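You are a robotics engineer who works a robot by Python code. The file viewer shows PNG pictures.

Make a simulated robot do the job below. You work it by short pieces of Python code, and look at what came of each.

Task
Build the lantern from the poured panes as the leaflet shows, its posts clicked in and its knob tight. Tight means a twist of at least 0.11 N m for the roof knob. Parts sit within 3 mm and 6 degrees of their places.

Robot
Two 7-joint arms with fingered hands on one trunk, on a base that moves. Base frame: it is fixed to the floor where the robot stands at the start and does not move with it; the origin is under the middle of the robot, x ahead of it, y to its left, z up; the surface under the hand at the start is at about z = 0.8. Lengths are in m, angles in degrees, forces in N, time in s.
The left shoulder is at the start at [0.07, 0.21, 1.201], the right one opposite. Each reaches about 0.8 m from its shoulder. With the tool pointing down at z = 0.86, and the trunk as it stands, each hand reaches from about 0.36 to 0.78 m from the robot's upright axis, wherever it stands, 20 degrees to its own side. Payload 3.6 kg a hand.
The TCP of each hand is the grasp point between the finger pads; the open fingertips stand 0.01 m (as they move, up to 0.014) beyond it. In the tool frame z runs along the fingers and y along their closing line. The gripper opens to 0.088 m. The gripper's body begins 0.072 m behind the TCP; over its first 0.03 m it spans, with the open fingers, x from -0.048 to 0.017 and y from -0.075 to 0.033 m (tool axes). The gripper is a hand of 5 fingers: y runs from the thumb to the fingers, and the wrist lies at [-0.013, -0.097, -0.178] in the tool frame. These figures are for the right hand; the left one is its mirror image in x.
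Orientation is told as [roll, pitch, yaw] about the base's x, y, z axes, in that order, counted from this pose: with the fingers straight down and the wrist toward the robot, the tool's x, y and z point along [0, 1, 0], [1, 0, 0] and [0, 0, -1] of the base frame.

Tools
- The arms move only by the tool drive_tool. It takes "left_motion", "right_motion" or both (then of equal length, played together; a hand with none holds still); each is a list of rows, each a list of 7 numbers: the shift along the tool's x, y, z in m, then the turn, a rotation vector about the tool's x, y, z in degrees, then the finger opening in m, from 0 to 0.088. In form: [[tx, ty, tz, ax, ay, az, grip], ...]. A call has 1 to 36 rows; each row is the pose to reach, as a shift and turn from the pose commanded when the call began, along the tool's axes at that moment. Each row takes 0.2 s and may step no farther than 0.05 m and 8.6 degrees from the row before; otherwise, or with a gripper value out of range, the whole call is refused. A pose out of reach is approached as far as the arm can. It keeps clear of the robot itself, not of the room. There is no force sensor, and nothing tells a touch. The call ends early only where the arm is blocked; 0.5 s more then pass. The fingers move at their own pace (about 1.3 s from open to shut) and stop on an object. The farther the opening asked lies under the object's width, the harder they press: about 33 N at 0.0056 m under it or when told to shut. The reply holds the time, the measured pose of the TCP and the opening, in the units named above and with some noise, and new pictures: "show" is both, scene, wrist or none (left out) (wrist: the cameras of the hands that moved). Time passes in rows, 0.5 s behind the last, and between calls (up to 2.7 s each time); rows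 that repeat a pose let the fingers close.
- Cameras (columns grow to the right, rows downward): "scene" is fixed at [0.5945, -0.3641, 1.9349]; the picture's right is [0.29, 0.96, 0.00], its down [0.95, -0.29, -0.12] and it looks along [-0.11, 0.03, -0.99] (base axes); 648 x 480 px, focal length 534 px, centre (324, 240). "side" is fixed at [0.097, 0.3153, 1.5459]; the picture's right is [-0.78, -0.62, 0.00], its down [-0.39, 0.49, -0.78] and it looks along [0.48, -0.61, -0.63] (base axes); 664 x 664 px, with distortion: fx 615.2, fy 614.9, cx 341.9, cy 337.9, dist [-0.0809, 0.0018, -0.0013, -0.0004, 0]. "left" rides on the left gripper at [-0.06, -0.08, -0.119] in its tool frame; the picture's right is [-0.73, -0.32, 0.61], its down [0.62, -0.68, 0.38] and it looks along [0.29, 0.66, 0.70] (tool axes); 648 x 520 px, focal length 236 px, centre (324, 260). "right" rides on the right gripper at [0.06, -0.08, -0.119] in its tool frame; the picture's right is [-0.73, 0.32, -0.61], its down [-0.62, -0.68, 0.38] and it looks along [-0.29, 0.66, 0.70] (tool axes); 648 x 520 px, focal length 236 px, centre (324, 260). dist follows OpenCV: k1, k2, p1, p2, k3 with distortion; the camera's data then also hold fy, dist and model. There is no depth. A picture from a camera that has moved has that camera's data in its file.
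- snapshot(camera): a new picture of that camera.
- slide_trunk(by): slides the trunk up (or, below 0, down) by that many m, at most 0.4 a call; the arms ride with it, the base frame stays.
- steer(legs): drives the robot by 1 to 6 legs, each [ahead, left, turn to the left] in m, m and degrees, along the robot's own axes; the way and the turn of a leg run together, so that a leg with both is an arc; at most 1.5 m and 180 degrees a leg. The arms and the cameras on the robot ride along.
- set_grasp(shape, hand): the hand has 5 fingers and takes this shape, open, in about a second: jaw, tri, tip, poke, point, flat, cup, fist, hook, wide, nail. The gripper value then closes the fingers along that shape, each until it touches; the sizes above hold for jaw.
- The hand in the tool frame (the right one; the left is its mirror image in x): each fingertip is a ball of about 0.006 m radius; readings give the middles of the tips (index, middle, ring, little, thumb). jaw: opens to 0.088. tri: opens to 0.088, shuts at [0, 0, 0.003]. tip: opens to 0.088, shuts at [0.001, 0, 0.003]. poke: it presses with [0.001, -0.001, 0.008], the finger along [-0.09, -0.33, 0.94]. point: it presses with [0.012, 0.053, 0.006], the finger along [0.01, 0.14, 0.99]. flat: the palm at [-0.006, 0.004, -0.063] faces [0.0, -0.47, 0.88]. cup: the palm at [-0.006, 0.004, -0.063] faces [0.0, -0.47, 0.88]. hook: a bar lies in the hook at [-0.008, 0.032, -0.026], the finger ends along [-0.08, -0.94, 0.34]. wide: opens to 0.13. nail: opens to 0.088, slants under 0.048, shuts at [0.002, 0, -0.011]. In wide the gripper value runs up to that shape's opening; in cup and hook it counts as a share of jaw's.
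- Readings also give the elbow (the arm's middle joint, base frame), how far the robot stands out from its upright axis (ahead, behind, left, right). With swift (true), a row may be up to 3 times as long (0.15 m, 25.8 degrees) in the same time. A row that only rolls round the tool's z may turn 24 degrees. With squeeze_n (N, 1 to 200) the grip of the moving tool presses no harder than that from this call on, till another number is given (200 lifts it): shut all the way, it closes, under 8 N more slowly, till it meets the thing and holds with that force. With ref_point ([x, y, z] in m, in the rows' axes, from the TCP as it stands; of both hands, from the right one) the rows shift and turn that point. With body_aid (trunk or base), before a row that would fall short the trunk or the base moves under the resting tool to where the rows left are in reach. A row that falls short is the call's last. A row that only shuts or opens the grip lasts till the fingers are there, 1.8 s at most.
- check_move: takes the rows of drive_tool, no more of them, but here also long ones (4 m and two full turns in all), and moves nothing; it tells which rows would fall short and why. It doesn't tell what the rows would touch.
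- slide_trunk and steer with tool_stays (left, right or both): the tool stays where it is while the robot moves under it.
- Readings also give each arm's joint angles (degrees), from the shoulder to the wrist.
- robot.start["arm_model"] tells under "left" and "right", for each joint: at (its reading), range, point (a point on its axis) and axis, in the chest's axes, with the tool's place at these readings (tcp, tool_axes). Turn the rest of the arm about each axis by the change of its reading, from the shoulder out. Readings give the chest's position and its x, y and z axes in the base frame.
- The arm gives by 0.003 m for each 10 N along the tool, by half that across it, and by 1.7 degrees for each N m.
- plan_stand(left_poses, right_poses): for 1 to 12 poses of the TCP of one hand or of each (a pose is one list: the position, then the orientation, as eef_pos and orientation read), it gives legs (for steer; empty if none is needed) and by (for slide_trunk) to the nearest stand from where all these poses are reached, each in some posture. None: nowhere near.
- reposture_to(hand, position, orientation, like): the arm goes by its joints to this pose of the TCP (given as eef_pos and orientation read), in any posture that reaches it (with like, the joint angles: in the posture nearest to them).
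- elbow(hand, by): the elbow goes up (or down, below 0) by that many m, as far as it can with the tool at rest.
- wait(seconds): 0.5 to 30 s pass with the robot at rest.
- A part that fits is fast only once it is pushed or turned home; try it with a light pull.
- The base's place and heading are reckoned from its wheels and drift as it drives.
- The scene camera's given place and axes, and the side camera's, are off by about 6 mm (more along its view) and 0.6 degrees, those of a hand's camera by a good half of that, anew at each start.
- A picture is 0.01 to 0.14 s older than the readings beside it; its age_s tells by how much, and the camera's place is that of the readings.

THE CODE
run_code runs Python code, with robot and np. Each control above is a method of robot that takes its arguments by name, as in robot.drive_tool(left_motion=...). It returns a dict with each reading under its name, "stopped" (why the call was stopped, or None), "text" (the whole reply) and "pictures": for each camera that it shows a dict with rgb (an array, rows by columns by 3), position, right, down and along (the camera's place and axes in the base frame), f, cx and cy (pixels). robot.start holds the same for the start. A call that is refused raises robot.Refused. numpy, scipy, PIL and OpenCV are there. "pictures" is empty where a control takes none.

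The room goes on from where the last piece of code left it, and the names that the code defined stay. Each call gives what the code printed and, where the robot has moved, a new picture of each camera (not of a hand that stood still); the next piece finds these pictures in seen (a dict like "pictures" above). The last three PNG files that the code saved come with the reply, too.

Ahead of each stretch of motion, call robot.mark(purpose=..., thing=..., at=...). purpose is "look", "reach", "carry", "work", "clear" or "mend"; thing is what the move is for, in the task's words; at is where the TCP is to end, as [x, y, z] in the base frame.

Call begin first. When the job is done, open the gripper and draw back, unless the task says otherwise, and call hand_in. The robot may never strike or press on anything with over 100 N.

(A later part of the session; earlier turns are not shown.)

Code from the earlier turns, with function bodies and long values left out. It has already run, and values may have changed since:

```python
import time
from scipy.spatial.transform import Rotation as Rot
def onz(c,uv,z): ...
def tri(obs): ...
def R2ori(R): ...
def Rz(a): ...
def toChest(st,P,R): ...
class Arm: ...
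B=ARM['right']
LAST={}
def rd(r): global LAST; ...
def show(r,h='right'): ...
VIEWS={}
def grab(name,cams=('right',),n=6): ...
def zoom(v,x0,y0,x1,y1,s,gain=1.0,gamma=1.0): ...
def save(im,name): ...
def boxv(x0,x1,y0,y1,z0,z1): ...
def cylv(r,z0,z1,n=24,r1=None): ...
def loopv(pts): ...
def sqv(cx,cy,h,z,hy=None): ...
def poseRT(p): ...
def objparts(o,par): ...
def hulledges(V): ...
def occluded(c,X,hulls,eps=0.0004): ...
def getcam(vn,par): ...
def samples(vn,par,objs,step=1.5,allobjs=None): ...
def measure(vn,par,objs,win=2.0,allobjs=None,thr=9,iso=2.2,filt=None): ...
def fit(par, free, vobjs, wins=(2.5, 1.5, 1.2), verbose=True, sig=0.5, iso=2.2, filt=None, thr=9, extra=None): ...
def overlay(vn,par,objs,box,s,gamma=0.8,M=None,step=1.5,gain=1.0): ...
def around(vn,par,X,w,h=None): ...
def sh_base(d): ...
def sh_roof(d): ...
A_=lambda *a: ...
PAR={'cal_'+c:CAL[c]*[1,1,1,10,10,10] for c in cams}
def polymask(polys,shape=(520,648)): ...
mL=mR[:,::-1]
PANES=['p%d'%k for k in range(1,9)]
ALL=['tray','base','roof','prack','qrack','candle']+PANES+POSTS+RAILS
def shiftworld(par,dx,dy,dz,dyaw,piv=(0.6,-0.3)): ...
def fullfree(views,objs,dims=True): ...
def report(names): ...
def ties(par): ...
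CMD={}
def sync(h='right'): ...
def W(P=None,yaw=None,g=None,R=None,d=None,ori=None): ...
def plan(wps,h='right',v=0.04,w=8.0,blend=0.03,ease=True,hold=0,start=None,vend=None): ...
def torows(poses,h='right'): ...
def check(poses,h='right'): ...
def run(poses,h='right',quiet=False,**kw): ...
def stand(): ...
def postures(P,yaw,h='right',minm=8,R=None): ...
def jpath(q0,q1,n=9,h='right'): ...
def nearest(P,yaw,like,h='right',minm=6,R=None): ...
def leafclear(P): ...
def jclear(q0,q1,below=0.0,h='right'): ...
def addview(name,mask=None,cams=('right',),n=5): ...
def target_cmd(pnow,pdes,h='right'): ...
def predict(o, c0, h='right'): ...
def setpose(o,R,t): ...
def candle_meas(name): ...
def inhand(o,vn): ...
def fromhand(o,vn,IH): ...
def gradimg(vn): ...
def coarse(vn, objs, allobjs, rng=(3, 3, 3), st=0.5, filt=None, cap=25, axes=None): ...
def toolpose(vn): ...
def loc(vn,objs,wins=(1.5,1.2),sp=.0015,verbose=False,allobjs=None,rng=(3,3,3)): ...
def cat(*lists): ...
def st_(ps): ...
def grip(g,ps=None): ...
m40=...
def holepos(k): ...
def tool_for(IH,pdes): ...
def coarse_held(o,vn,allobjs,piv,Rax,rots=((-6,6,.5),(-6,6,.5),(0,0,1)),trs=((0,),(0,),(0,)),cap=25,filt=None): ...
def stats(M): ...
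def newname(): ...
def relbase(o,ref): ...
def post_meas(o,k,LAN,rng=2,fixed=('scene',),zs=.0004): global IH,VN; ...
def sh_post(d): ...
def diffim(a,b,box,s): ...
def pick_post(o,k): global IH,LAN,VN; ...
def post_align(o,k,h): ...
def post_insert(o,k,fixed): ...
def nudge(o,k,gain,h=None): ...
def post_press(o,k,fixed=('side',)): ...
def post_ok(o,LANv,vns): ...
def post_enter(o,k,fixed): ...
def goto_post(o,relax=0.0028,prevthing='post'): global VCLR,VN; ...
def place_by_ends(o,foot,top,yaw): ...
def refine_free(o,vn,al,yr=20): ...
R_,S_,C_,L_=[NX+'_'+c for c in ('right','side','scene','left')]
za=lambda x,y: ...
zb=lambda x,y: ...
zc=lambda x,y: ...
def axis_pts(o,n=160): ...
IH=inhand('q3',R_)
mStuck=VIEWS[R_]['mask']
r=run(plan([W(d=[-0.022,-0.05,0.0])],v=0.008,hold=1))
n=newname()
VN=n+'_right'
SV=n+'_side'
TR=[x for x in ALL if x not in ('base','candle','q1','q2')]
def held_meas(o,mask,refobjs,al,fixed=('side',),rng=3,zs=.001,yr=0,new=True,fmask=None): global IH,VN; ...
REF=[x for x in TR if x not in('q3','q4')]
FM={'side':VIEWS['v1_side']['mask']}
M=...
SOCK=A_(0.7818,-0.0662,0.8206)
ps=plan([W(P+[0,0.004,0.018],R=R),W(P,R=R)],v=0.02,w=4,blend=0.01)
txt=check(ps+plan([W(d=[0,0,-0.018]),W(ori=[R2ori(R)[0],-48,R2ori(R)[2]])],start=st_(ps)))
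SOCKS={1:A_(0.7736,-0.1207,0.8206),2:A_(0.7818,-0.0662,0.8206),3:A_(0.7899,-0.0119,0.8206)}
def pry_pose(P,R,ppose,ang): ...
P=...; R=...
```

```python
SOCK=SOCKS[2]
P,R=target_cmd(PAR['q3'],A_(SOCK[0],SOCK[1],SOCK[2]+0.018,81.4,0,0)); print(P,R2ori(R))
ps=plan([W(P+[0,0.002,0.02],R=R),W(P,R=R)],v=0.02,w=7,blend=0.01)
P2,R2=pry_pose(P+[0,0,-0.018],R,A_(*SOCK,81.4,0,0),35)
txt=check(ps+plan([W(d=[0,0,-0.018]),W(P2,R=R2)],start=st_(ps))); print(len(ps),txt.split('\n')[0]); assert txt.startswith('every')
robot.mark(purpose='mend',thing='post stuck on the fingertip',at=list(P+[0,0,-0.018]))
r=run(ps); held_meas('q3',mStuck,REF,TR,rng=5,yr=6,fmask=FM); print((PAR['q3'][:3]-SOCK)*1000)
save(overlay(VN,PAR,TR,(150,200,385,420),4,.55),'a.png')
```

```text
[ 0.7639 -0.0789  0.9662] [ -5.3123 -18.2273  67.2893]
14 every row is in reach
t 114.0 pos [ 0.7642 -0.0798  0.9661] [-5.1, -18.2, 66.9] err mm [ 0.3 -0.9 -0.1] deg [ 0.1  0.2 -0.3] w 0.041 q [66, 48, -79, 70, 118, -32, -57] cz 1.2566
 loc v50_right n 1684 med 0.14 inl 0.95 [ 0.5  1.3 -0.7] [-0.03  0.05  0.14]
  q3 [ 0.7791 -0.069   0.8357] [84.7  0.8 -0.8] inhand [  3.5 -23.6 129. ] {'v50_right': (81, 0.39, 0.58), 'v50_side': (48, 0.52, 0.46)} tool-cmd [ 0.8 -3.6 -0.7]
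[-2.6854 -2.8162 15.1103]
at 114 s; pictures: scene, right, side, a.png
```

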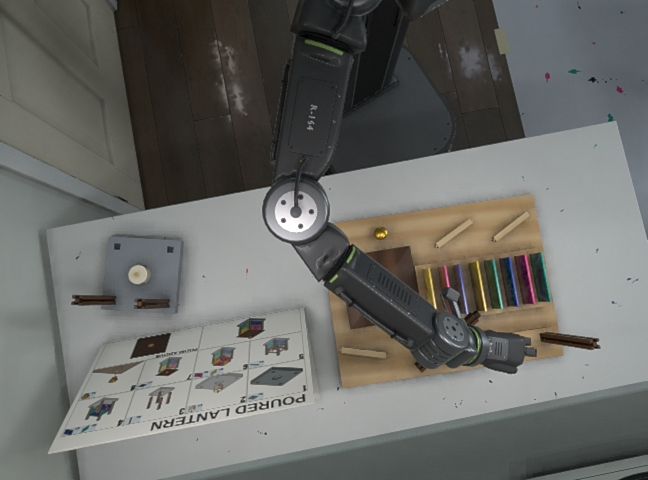

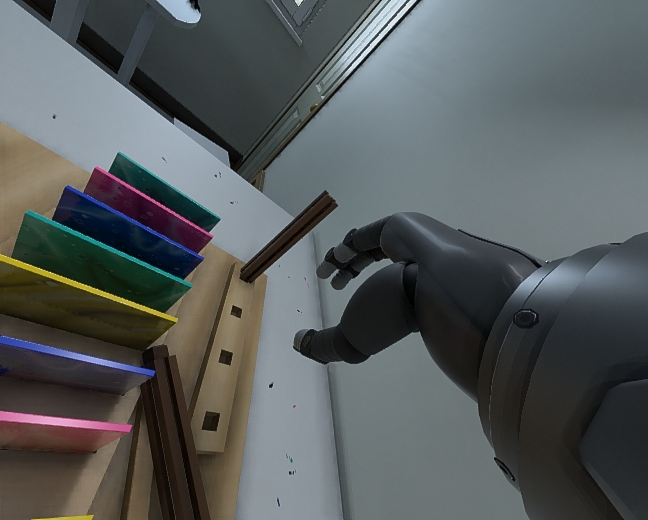

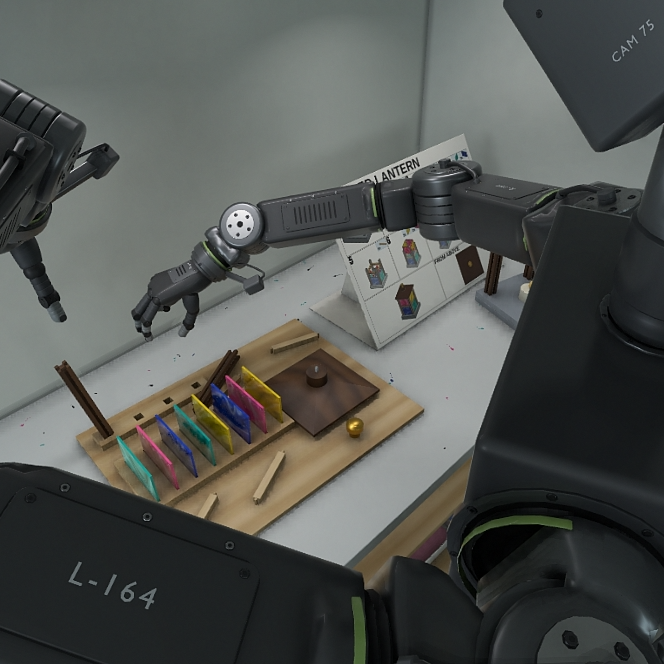

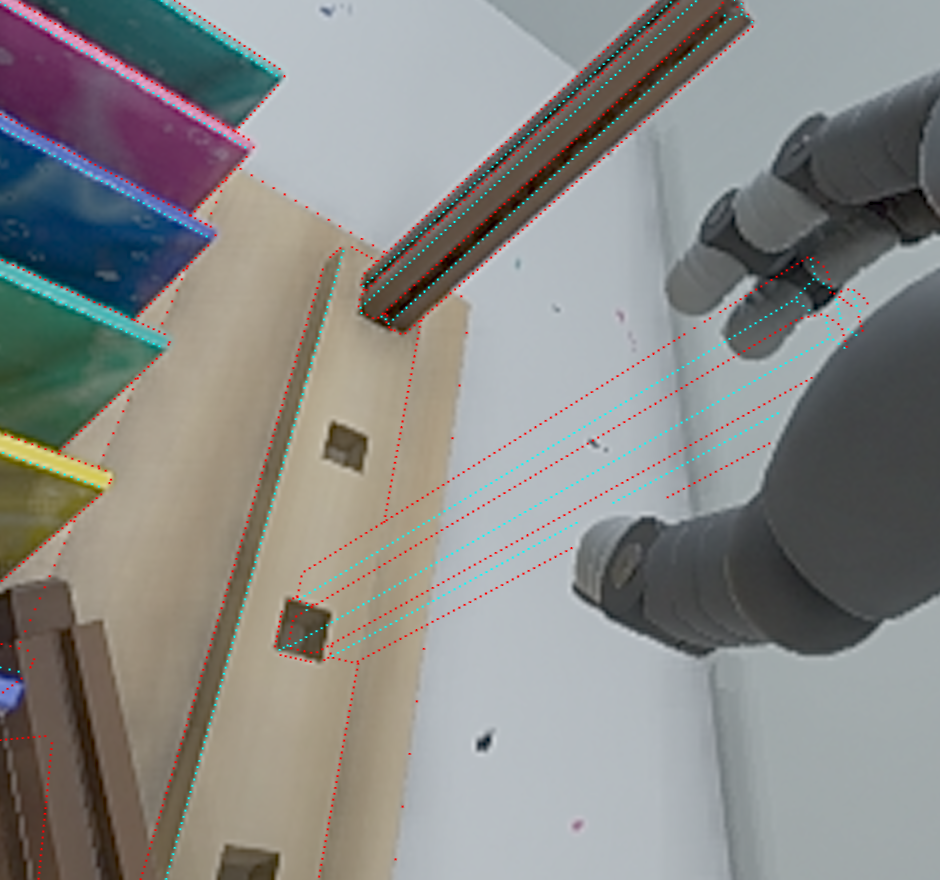

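```python
n=newname(); G=addview(n,m40,('right','side','scene','left'),5); NX=n
R_,S_,C_,L_=[NX+'_'+c for c in ('right','side','scene','left')]
PAR['v_'+R_]=PAR['v_v50_right'].copy(); PAR['v_'+L_]=np.zeros(6); VIEWS[L_]['mask']=mL
print(np.abs(VIEWS[R_]['f32']-VIEWS['v50_right']['f32'])[340:520,130:220].mean(),np.abs(seen['side']['rgb']-VIEWS[S_]['f32'])[340:410,190:250].mean())
NO3=[x for x in TR if x!='q3']
save(np.hstack([overlay(R_,PAR,NO3,(60,320,260,520),4,.55,step=3),overlay(S_,PAR,NO3,(180,330,280,430),8,.6,step=2)]),'a.png')
save(np.hstack([zoom(G['left'],540,200,648,320,6,1,.6),zoom(G['scene'],395,285,515,405,6,1,.6)]),'b.png')
```

```text
1.9463087 0.6683172
at 114 s; pictures: a.png, b.png
```

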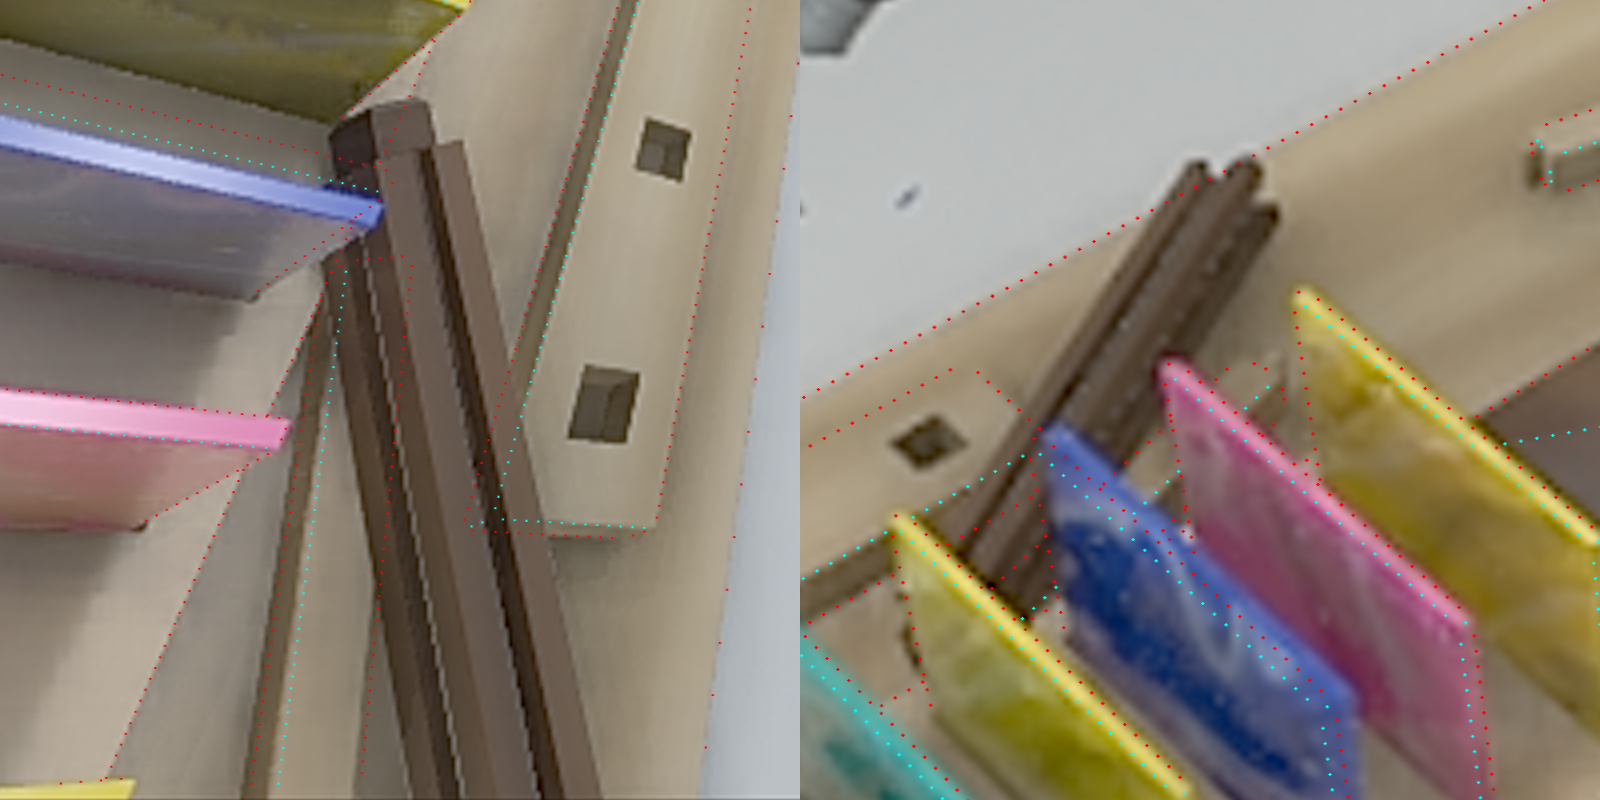

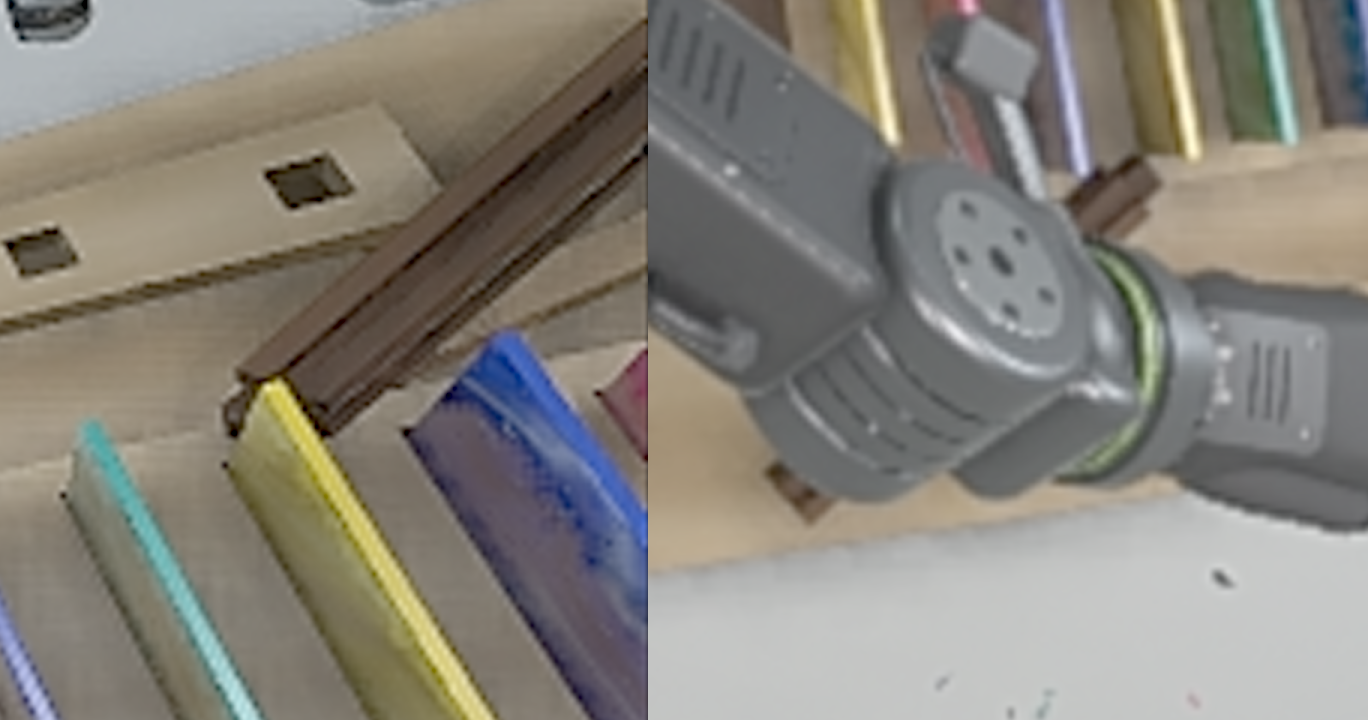

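```python
cr,cs,cc=getcam(R_,PAR),getcam(S_,PAR),getcam(C_,PAR)
top=tri([(cs,(180+(1238-800)/8,330+192/8)),(cc,(395+(795-648)/6,285+492/6))]); ft=tri([(cr,(60+400/4,320+170/4)),(cc,(395+(1125-648)/6,285+195/6))]); print(top,ft,np.linalg.norm(top[0]-ft[0]))
d=top[0]-ft[0]; d/=np.linalg.norm(d); x=np.cross([0,0,1],d); x/=np.linalg.norm(x)
class LyingPose: pass
setpose('q3',np.array([x,np.cross(d,x),d]).T,ft[0]); report(['q3'])
VIEWS[S_]['mask']=VIEWS['v1_side']['mask']; VIEWS[C_]['mask']=polymask([[(380,280),(425,300),(440,310),(466,312),(466,324),(540,330),(540,380),(440,372),(420,362),(412,350),(380,330)]],(480,648))
print(refine_free('q3',R_,TR,yr=24))
PAR['p3'][5]=5; PAR['p3'][:3]+=[-0.0007,-0.005,0]
for sgn in (1,-1):
    PAR['p3'][5]=5*sgn; print(sgn,poseRT(PAR['p3'])[0][:,2])
PAR['p3'][5]=-5 if poseRT(np.r_[PAR['p3'][:5],-5])[0][1,2]<0 else 5
M,SD=fit(PAR,{'q3':(range(6),None,[.003,.003,.003,5,5,5]),'p3':(range(6),None,[.002,.002,.001,1,.3,3]),'rC':([0,1,3],None,[.003,.003,4])},{v:(['q3','p3','rC'],TR) for v in (R_,S_,C_,L_)},wins=(4,3,2,1.5,1.3),verbose=False); report(['q3','p3','rC']); print(stats(M))
Rp,tp=poseRT(PAR['q3']); print(Rp,tp,tp+0.156*Rp[:,2])
save(np.hstack([overlay(R_,PAR,TR,(60,320,260,520),3,.55,step=2),overlay(S_,PAR,TR,(180,330,280,430),6,.6),overlay(L_,PAR,TR,(548,200,648,300),6,.6)]),'a.png')
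```

```text
(array([ 0.7815, -0.2186,  0.8215]), [array([-0.4208, -0.0553]), array([-0.3991, -0.2328])]) (array([ 0.7189, -0.0828,  0.8347]), [array([0.0213, 0.0639]), array([ 0.1265, -0.1238])]) 0.15012532823560396
q3 [ 0.7189 -0.0828  0.8347] [24.72 95.07  0.  ]
(array([0., 0., 0., 0., 0., 0.]), np.float64(13.919869922173138))
1 [0.0131 0.0862 0.9962]
-1 [-0.0131 -0.0862  0.9962]
q3 [ 0.7176 -0.0825  0.8329] [10.32 91.63 24.81]
p3 [ 0.6558 -0.0974  0.878 ] [81.44  0.03 -4.06]
rC [ 0.7296 -0.139   0.8077] [7.68 0.   0.  ]
{'v51_right': (807, 0.16, 0.89), 'v51_side': (263, 0.14, 0.89), 'v51_scene': (92, 0.22, 0.84), 'v51_left': (322, 0.21, 0.72)}
[[ 0.8618  0.2716  0.4284]
 [ 0.4353  0.0374 -0.8995]
 [-0.2604  0.9617 -0.086 ]] [ 0.7176 -0.0825  0.8329] [ 0.7845 -0.2228  0.8195]
at 114 s; pictures: a.png
```

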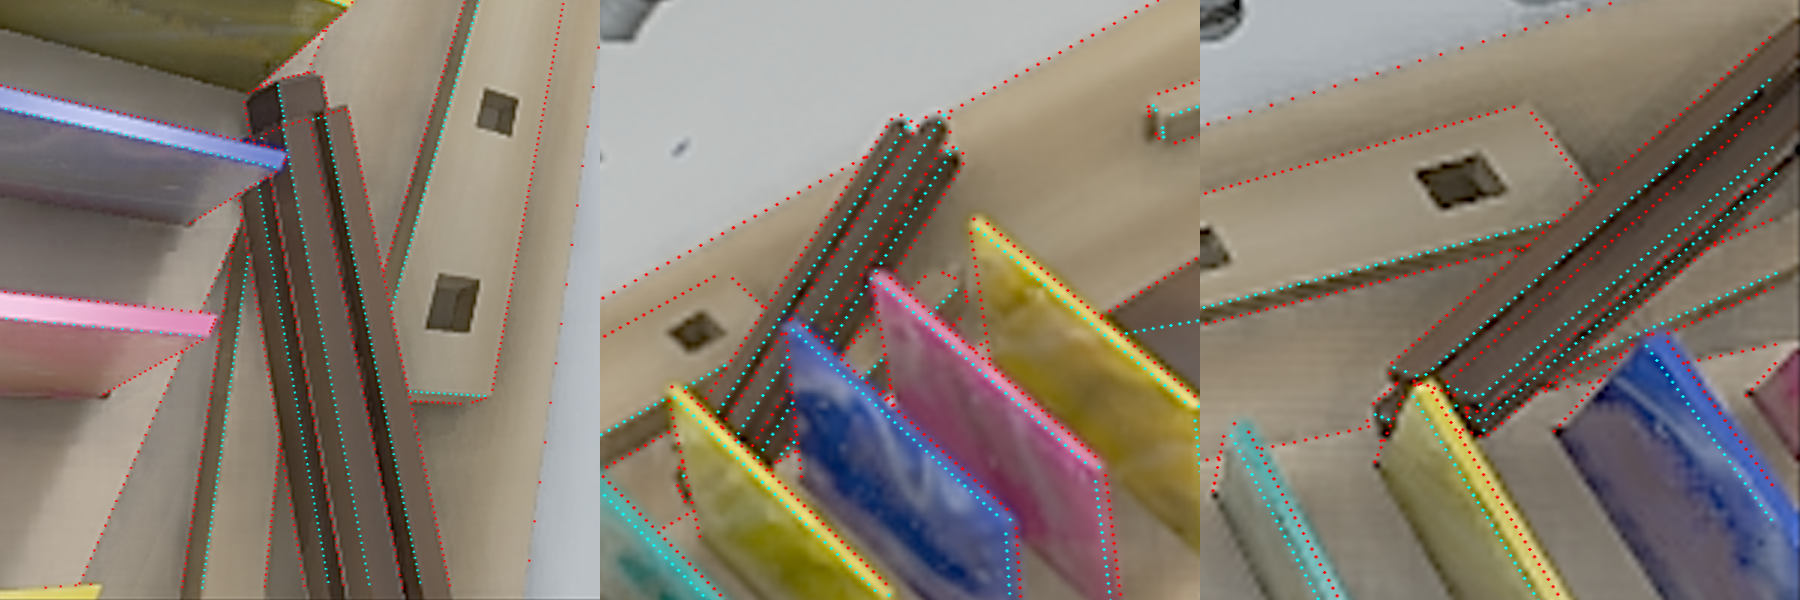

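```python
import pickle
STAT=['tray','prack','qrack','roof']+[p for p in PANES if p!='p3']+['rA','rB','rD']
TV=['v1_right','v2_right','v3_right','v4_right','v5_right','v10_right','v12_right','v21_right','v34_right','v49_right','v50_right','v1_left','v12_left','v2_side','v1_scene']
BV=['v6_right','v7_right','v9_right','v13_right','v20_right','v23_right','v35_right','v41_right','v42_right']
VIEWS['v50_right']['mask']=m40|polymask([[(138,340),(180,345),(215,520),(150,520)]])
vo={v:(STAT,STAT+['p3']) for v in TV}; vo['v1_scene']=(STAT+['base'],STAT+['base']); vo['s0_side']=(['base'],['base'])
for v in BV: vo[v]=(['base'],['base','candle'])
fr=fullfree(list(vo),STAT+['base'],dims=False)
for v in vo:
    if 'v_'+v in fr: fr['v_'+v]=(range(6),np.zeros(6),[.0006]*3+[.015]*3)
fr['cal_right']=(range(6),np.zeros(6),[.004]*3+[.052]*3)
def ties2(par):
    z=par['tray'][2]; r=[(par[o][2]-z)/1e-4 for o in ['rA','rB','rD']]
    r+=[(par['qrack'][2]-par['d_qrack'][2]-z)/2e-4,(par['prack'][2]-par['d_prack'][2]-z)/2e-4]
    pz=np.array([par[o][2] for o in PANES if o!='p3']); return r+list((pz-pz.mean())/1e-4)
old={k:v.copy() for k,v in PAR.items()}; t=time.time()
M,SD=fit(PAR,fr,vo,wins=(1.5,1.3),extra=ties2,verbose=False); print(time.time()-t)
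report(['cal_right','cal_left','cal_side','cal_scene']+['v_'+v for v in TV[:11]+BV]); print(SD['cal_right'])
for o in ('tray','base','qrack','p1','p8'): print(o,np.round((PAR[o]-old[o])[:3]*1000,2),np.round(PAR[o][3]-old[o][3],3))
```

```text
25.39610004425049
cal_right [-2.86 -0.41 -5.82] [ 0.12 -0.07 -0.12]
cal_left [-0.36  0.85  1.62] [-0.01  0.09 -0.02]
cal_side [-0.51  0.82  1.49] [-0.15 -0.44 -0.  ]
cal_scene [-3.05  2.01 11.91] [-0.44  0.25 -0.05]
v_v1_right [-0.66  0.42  0.5 ] [-0.01 -0.06  0.02]
v_v2_right [ 0.08  0.31 -0.6 ] [0.02 0.01 0.07]
v_v3_right [ 0.37 -0.54 -0.52] [-0.04  0.03 -0.08]
v_v4_right [-0.5   0.26  0.14] [ 0.05 -0.07  0.03]
v_v5_right [ 0.26 -0.59 -0.49] [-0.02 -0.06  0.04]
v_v10_right [0.29 0.47 0.02] [-0.01  0.03 -0.12]
v_v12_right [1.02 1.03 0.26] [-0.01  0.01 -0.06]
v_v21_right [-0.63 -0.21  0.39] [-0.06  0.02 -0.02]
v_v34_right [-0.11  0.11 -0.03] [ 0.03 -0.04 -0.02]
v_v49_right [-0.07 -0.81  0.51] [ 0.07  0.01 -0.05]
v_v50_right [ 0.48 -0.18 -0.14] [-0.01  0.02  0.15]
v_v6_right [ 0.59 -0.39  0.19] [ 0.06  0.01 -0.01]
v_v7_right [-0.38  0.23  0.05] [ 0.08  0.07 -0.07]
v_v9_right [ 0.07 -0.29  0.  ] [ 0.03  0.03 -0.03]
v_v13_right [-0.07 -0.39  0.27] [ 0.04 -0.03 -0.03]
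v_v20_right [ 0.09  0.26 -0.01] [ 0.04 -0.07 -0.11]
v_v23_right [-0.59  0.25 -0.33] [-0.01 -0.08 -0.01]
v_v35_right [ 0.25 -0.08 -0.75] [-0.08  0.05  0.11]
v_v41_right [-0.56  0.33  0.35] [-0.12  0.07  0.11]
v_v42_right [ 0.01 -0.18  0.07] [-0.03  0.03  0.06]
[0.0009 0.0006 0.0007 0.0058 0.0051 0.0058]
tray [-1.12  0.93 -0.04] 0.094
base [0.08 1.01 0.17] 0.156
qrack [-1.47  1.23 -0.08] 0.101
p1 [-1.35  0.95  0.02] 0.117
p8 [-1.92  1.    0.08] 0.195
at 114 s; pictures: none, as the robot has not moved
```

```python
sh=A_(-0.0014,0.0012,0)
for o in ('q3','q4','p3','rC'): PAR[o][:3]+=sh
for k in SOCKS: SOCKS[k]=SOCKS[k]+sh
PAR['v_'+R_]=PAR['v_v50_right'].copy(); loc(L_,STAT,allobjs=TR)
M,SD=fit(PAR,{'q3':(range(6),None,[.003,.003,.003,5,5,5]),'q4':(range(6),None,[.001,.001,.001,2,2,2]),'p3':(range(6),None,[.002,.002,.001,1,.3,3]),'rC':([0,1,3],None,[.003,.003,4])},{v:(['q3','q4','p3','rC'],TR) for v in (R_,S_,C_,L_)},wins=(2,1.5,1.3),verbose=False); report(['q3','q4','p3','rC']); print(stats(M))
# the lantern as one rigid group
def rigid_move(objs,old,new):
    R0_,t0=poseRT(old); R1,t1=poseRT(new); D=R1@R0_.T
    for o in objs:
        Rp,tp=poseRT(PAR[o]); setpose(o,D@Rp,D@(tp-t0)+t1)
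for o in ('q1','q2','candle'): PAR[o][:3]+=[0.0001,0.001,0.0002]
b0=PAR['base'].copy(); cc=getcam(C_,PAR)
hn=[onz(cc,uv,b0[2]) for uv in [(117.5,246.7),(170.5,249.5)]]; d=hn[1]-hn[0]; yaw=np.degrees(np.arctan2(d[1],d[0]))-90
PAR['base'][3]=yaw; PAR['base'][:3]=(hn[0]+hn[1])/2+Rz(yaw)@A_(.055,0,0); rigid_move(['q1','q2','candle'],b0,PAR['base']); b0=PAR['base'].copy()
LAN=['base','candle','q1','q2']
VIEWS[C_]['mask']=None
M,SD=fit(PAR,{'base':([0,1,3],None,[.003,.003,3])},{v:(['base'],LAN) for v in (C_,S_)},wins=(3,2,1.3),verbose=False); rigid_move(['q1','q2','candle'],b0,PAR['base']); report(['base']); print(stats(M))
save(overlay(C_,PAR,LAN,(60,225,200,325),7,.7),'a.png')
Rp,tp=poseRT(PAR['q3']); u=-Rp[:,2]
def lying_grasp(alpha,roll=8,s=0.121):
    # alpha: angle between the fingers' direction and the post's axis (top to foot)
    h=np.cross(u,[0,0,1]); h/=np.linalg.norm(h); dn=np.cross(u,h)
    y=h*np.cos(np.radians(roll))+dn*np.sin(np.radians(roll)); dn=np.cross(u,y)
    z=u*np.cos(np.radians(alpha))+dn*np.sin(np.radians(alpha))
    R=np.array([np.cross(y,z),y,z]).T
    return tp+s*Rp[:,2]-0.003*z,R
def fam(P,R):
    r=B.solve(*toChest(stand(),P,R))
    if r is None: return None
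    Q,m,el,d=r; out=[]
    for b in range(4):
        mm=np.where(Q[b,:,2]<20,m[b],-99); j=mm.argmax()
        if mm[j]>4: out.append((int(mm[j]),np.round(Q[b,j]).astype(int).tolist()))
    return out
for al in (45,60):
    P,R=lying_grasp(al); print('alpha',al,np.round(P,3),np.round(R2ori(R)),'wrist',np.round(P+R@B.wt,3),fam(P,R))
    Rp0=np.array([R[:,1],np.cross(Rp[:,2],R[:,1]),Rp[:,2]]).T; IHx=(R.T@Rp0,R.T@(tp-P))
    for k in ('nr','nl'):
        for dy in (0,90,-90):
            hp=holepos(k); P2,R2=tool_for(IHx,A_(*hp,PAR['base'][3]+dy,0,0)); print('    ',k,dy,np.round(R2ori(R2)),'wrist',np.round(P2+R2@B.wt,2),fam(P2,R2))
```

```text
loc v51_left n 1282 med 0.10 inl 0.98 [-1.4  0.9  0.3] [ 0.02 -0.03 -0.02]
q3 [ 0.7166 -0.0807  0.8314] [10.98 91.84 23.98]
q4 [0.7969 0.0444 0.8224] [-9.74 -9.56  2.04]
p3 [ 0.6544 -0.0964  0.8778] [81.63  0.13 -4.  ]
rC [ 0.7282 -0.1378  0.8077] [7.79 0.   0.  ]
{'v51_right': (1286, 0.15, 0.92), 'v51_side': (669, 0.12, 0.97), 'v51_scene': (195, 0.19, 0.89), 'v51_left': (511, 0.18, 0.85)}
base [ 0.4388 -0.7062  0.8243] [-20.06   0.     0.  ]
{'v51_scene': (241, 0.14, 0.91), 'v51_side': (105, 0.09, 0.96)}
alpha 45 [ 0.77  -0.191  0.823] [50.  8. 26.] wrist [ 0.761 -0.357  0.94 ] None
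     nr 0 [-45.   0. -20.] wrist [ 0.32 -0.59  1.08] [(33, [4, 114, -89, 98, -11, -40, 119])]
     nr 90 [-45.   0.  70.] wrist [ 0.22 -0.79  1.08] None
     nr -90 [ -45.    0. -110.] wrist [ 0.51 -0.69  1.08] []
     nl 0 [-45.   0. -20.] wrist [ 0.36 -0.49  1.08] [(26, [-26, 121, -61, 117, 3, -55, 121])]
     nl 90 [-45.   0.  70.] wrist [ 0.26 -0.69  1.08] [(20, [52, 114, -126, 76, 36, 61, -18]), (15, [39, 111, -122, 76, -133, -65, 156])]
     nl -90 [ -45.    0. -110.] wrist [ 0.55 -0.59  1.08] []
alpha 60 [ 0.77  -0.191  0.823] [35.  8. 26.] wrist [ 0.751 -0.325  0.974] None
     nr 0 [-60.   0. -20.] wrist [ 0.33 -0.56  1.05] [(24, [59, 114, -121, 100, -5, -56, 77])]
     nr 90 [-60.   0.  70.] wrist [ 0.19 -0.78  1.05] None
     nr -90 [ -60.    0. -110.] wrist [ 0.54 -0.7   1.05] None
     nl 0 [-60.   0. -20.] wrist [ 0.37 -0.46  1.05] [(11, [-52, 124, -42, 116, 15, -70, 119])]
     nl 90 [-60.   0.  70.] wrist [ 0.23 -0.68  1.05] [(14, [95, 132, -132, 76, 2, 56, -11]), (9, [55, 111, -137, 76, -124, -71, 139])]
     nl -90 [ -60.    0. -110.] wrist [ 0.58 -0.6   1.05] []
at 114 s; pictures: a.png
```

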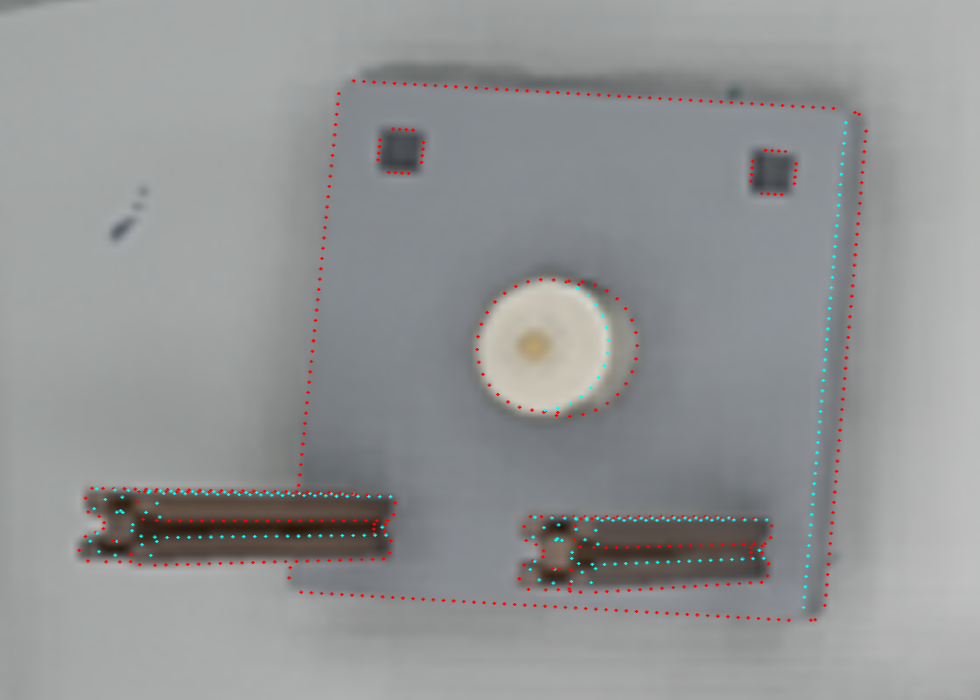

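```python
def fam2(P,R,dz):
    s=list(stand()); s[3]+=dz; r=B.solve(*toChest(s,P,R))
    if r is None: return None
    Q,m,el,d=r; out=[round(d,3)]
    for b in (1,3):
        mm=np.where((Q[b,:,2]<20),m[b],-99); j=mm.argmax()
        if mm[j]>2: out.append((int(mm[j]),np.round(Q[b,j]).astype(int).tolist(),np.round(Rz(s[2])@el[j]+[s[0],s[1],s[3]],2).tolist()))
    return out
for al in (60,68,76):
  for dz in (-0.06,-0.11):
    P,R=lying_grasp(al); print('alpha',al,'dz',dz,'wrist',np.round(P+R@B.wt,3),fam2(P,R,dz))
    Rp0=np.array([R[:,1],np.cross(Rp[:,2],R[:,1]),Rp[:,2]]).T; IHx=(R.T@Rp0,R.T@(tp-P))
    for dz2 in (dz,0):
        P2,R2=tool_for(IHx,A_(*holepos('nr'),PAR['base'][3],0,0)); print('      place',dz2,fam2(P2,R2,dz2))
```

```text
alpha 60 dz -0.06 wrist [ 0.751 -0.325  0.974] None
      place -0.06 [np.float64(0.403), (27, [23, 119, -95, 107, 0, -54, 89], [0.22, -0.5, 1.31])]
      place 0 [np.float64(0.429), (24, [59, 114, -121, 100, -5, -56, 77], [0.18, -0.52, 1.3])]
alpha 60 dz -0.11 wrist [ 0.751 -0.325  0.974] [np.float64(0.588), (24, [72, 42, -92, 35, 140, -57, -26], [0.47, -0.33, 1.07])]
      place -0.11 [np.float64(0.387), (19, [19, 128, -90, 111, 3, -49, 87], [0.21, -0.48, 1.3])]
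      place 0 [np.float64(0.429), (24, [59, 114, -121, 100, -5, -56, 77], [0.18, -0.52, 1.3])]
alpha 68 dz -0.06 wrist [ 0.743 -0.306  0.988] [np.float64(0.59), (30, [68, 39, -91, 33, 133, -50, -29], [0.47, -0.32, 1.1])]
      place -0.06 [np.float64(0.403), (19, [81, 127, -121, 107, -6, -61, 48], [0.11, -0.51, 1.21])]
      place 0 [np.float64(0.432), (16, [72, 113, -131, 99, -9, -65, 69], [0.18, -0.52, 1.27])]
alpha 68 dz -0.11 wrist [ 0.743 -0.306  0.988] [np.float64(0.574), (31, [74, 46, -94, 46, 129, -50, -19], [0.47, -0.35, 1.08])]
      place -0.11 [np.float64(0.384), (21, [-2, 125, -81, 112, 3, -59, 98], [0.28, -0.47, 1.3])]
      place 0 [np.float64(0.432), (16, [72, 113, -131, 99, -9, -65, 69], [0.18, -0.52, 1.27])]
alpha 76 dz -0.06 wrist [ 0.735 -0.285  1.   ] [np.float64(0.575), (38, [72, 43, -99, 45, 126, -42, -20], [0.47, -0.34, 1.12])]
      place -0.06 [np.float64(0.407), (14, [96, 130, -129, 106, -16, -66, 38], [0.09, -0.5, 1.16])]
      place 0 [np.float64(0.439), (7, [73, 108, -136, 97, -10, -73, 70], [0.2, -0.52, 1.26])]
alpha 76 dz -0.11 wrist [ 0.735 -0.285  1.   ] [np.float64(0.56), (37, [79, 48, -102, 54, 122, -43, -13], [0.47, -0.36, 1.1])]
      place -0.11 [np.float64(0.386), (15, [-50, 131, -63, 111, 11, -65, 125], [0.41, -0.41, 1.25])]
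      place 0 [np.float64(0.439), (7, [73, 108, -136, 97, -10, -73, 70], [0.2, -0.52, 1.26])]
at 114 s; pictures: none, as the robot has not moved
```

```python
Pg,Rg=lying_grasp(66); print(Pg,R2ori(Rg))
robot.mark(purpose='mend',thing='fallen post',at=list(Pg))
c0=dict(CMD['right'])
r=rd(robot.slide_trunk(by=-0.09,tool_stays='right')); show(r); sync('right')
ps=plan([W(Pg-0.045*Rg[:,2]+[0,0.02,0.05],R=Rg,g=0.038),W(Pg-0.04*Rg[:,2],R=Rg)],blend=0.02)
txt=check(ps+plan([W(Pg)],start=st_(ps))); print(len(ps),txt.split('\n')[0]); assert txt.startswith('every')
r=run(ps); print(r['right_elbow'])
n=newname(); addview(n,m40,('right','side'),4); VN=n+'_right'; VIEWS[n+'_side']['mask']=VIEWS['v1_side']['mask']
loc(VN,STAT,allobjs=TR); print('tool-cmd',np.round((toolpose(VN)[0]-CMD['right']['P'])*1000,1))
M,SD=fit(PAR,{'q3':(range(6),None,[.002,.002,.002,3,3,3])},{v:(['q3'],TR) for v in (VN,R_,S_)},wins=(2,1.5,1.3),verbose=False); print(stats(M)); Rp,tp=poseRT(PAR['q3']); print(Rp,tp)
save(overlay(VN,PAR,TR,(130,200,390,400),4,.6,step=2),'a.png')
```

```text
[ 0.7697 -0.1906  0.8236] [28.9653  7.9704 26.3032]
t 116.0 stop None right [ 0.7629 -0.0822  0.9658] [-5.1, -18.2, 66.9] w 0.041 q [79.3, 52.0, -84.1, 76.5, 115.8, -36.9, -45.6] chestz 1.1682
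11 every row is in reach
t 119.6 pos [ 0.7842 -0.2058  0.8592] [28.9, 7.9, 26.7] err mm [ 1.6 -0.   0.9] deg [-0.  -0.1  0.4] w 0.0399 q [72, 42, -84, 34, 126, -59, -24] cz 1.1682
[0.4714, -0.3314, 1.095]
 loc v52_right n 1590 med 0.11 inl 0.93 [0.1 0.1 1.3] [ 0.09 -0.03 -0.04]
tool-cmd [2.4 0.8 1. ]
{'v52_right': (693, 0.18, 0.85), 'v51_right': (494, 0.17, 0.9), 'v51_side': (165, 0.18, 0.93)}
[[ 0.8628  0.262   0.4323]
 [ 0.4404  0.0304 -0.8973]
 [-0.2482  0.9646 -0.0891]] [ 0.7166 -0.0808  0.8316]
at 120 s; pictures: scene, right, left, side, a.png
```

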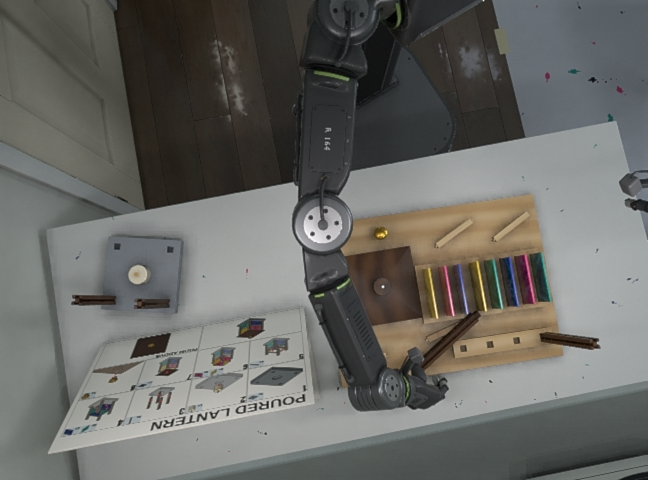

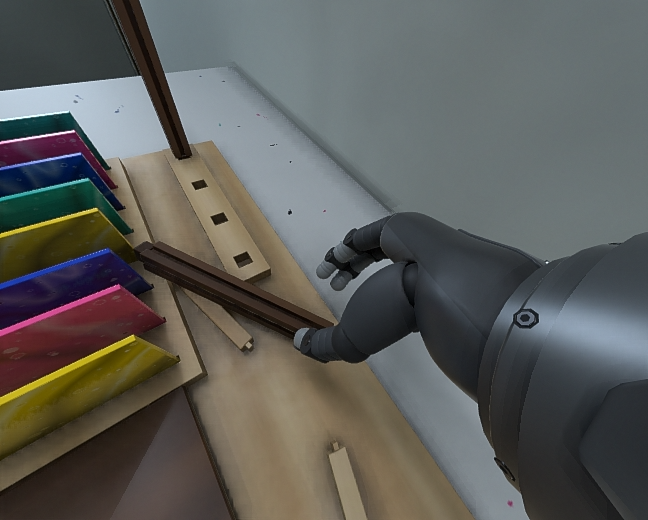

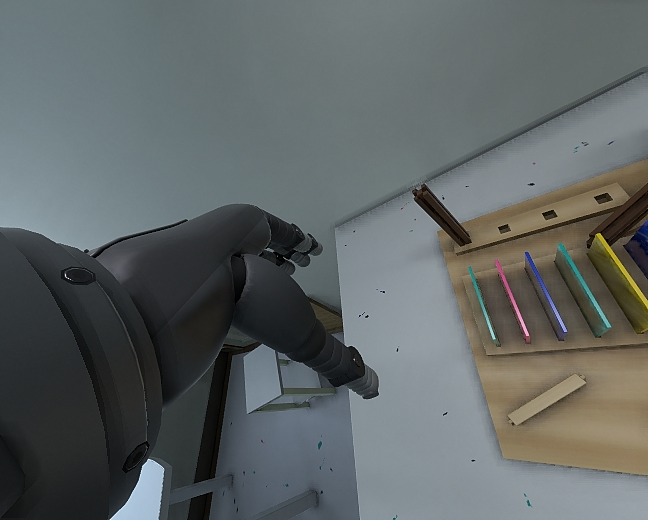

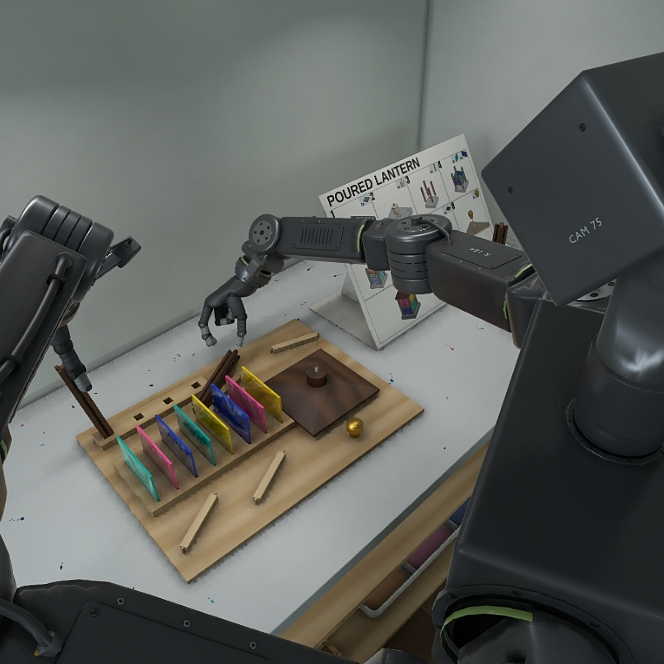

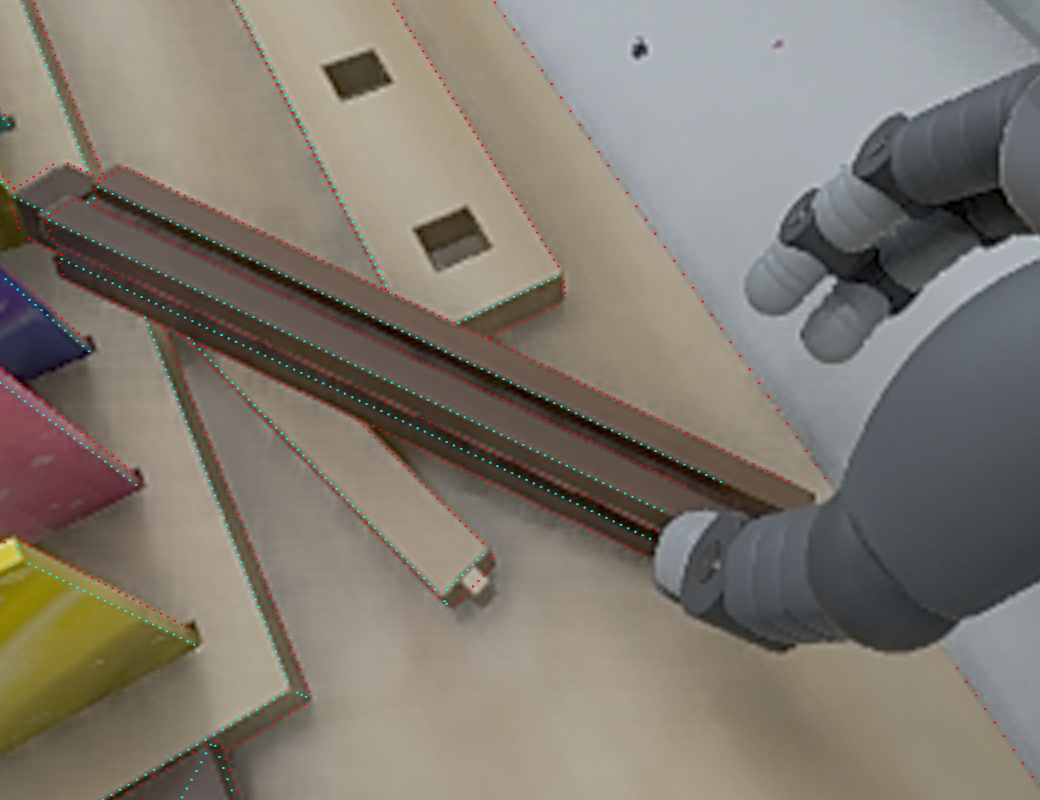

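```python
u=-Rp[:,2]; Pg,Rg=lying_grasp(66,roll=9)
p1=plan([W(Pg-A_(0.0018,0.0005,0.0005),R=Rg,g=0.033)],v=0.015); p1+=grip(0.0125,p1)*2
r=run(p1,squeeze_n=25); print(r['right_fingertips'])
r=run(plan([W(d=[0.004,0,0.025])],v=0.008)); print(r['right_fingertips'])
n=newname(); HANDG=[(648,228),(600,240),(550,256),(500,232),(460,222),(415,207),(388,210),(345,226),(318,262),(306,284),(312,296),(326,300),(300,316),(300,335),(322,356),(362,362),(420,336),(478,400),(520,520),(648,520)]; mG=polymask([HANDG])
addview(n,mG,('right','side'),4); VN=n+'_right'
IH=(Rg.T@Rp,Rg.T@(tp-Pg)); REF=STAT
held_meas('q3',mG,REF,TR,rng=6,yr=12,zs=.002,new=False,fmask=FM); print(IH[0])
save(overlay(VN,PAR,TR,(130,200,390,400),4,.6,step=2),'a.png')
```

```text
t 122.7 pos [ 0.7701 -0.1875  0.8234] [28.9, 8.7, 26.8] err mm [2.  3.5 0.5] deg [-0.1 -0.4  0.3] w 0.015 q [70, 42, -89, 39, 130, -53, -23] cz 1.1636
[[0.0067, 0.0125, 0.0039], [-0.0075, 0.0133, 0.0028], [-0.0214, -0.0061, -0.053], [-0.0314, -0.0057, -0.0567], [0.0005, -0.0138, 0.002]]
t 124.5 pos [ 0.7738 -0.188   0.8488] [29.0, 8.6, 26.8] err mm [1.7 3.  0.9] deg [ 0.  -0.4  0.3] w 0.0144 q [73, 44, -89, 42, 128, -54, -20] cz 1.1636
[[0.0071, 0.0113, 0.0034], [-0.007, 0.0131, 0.0027], [-0.022, -0.0039, -0.0544], [-0.0315, -0.005, -0.0603], [0.0, -0.0134, 0.0016]]
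 loc v53_right n 1610 med 0.12 inl 0.92 [-1.2  0.2  1. ] [ 0.05  0.01 -0.02]
  q3 [ 0.7174 -0.0825  0.8617] [20.8 95.4 10.8] inhand [111.8  -5.3  47. ] {'v53_right': (585, 0.16, 0.79), 'v53_side': (200, 0.24, 0.8)} tool-cmd [2.7 2.4 0.3]
[[ 0.0365  0.3896 -0.9202]
 [ 0.999  -0.0367  0.0241]
 [-0.0244 -0.9202 -0.3906]]
at 124 s; pictures: scene, right, side, a.png
```

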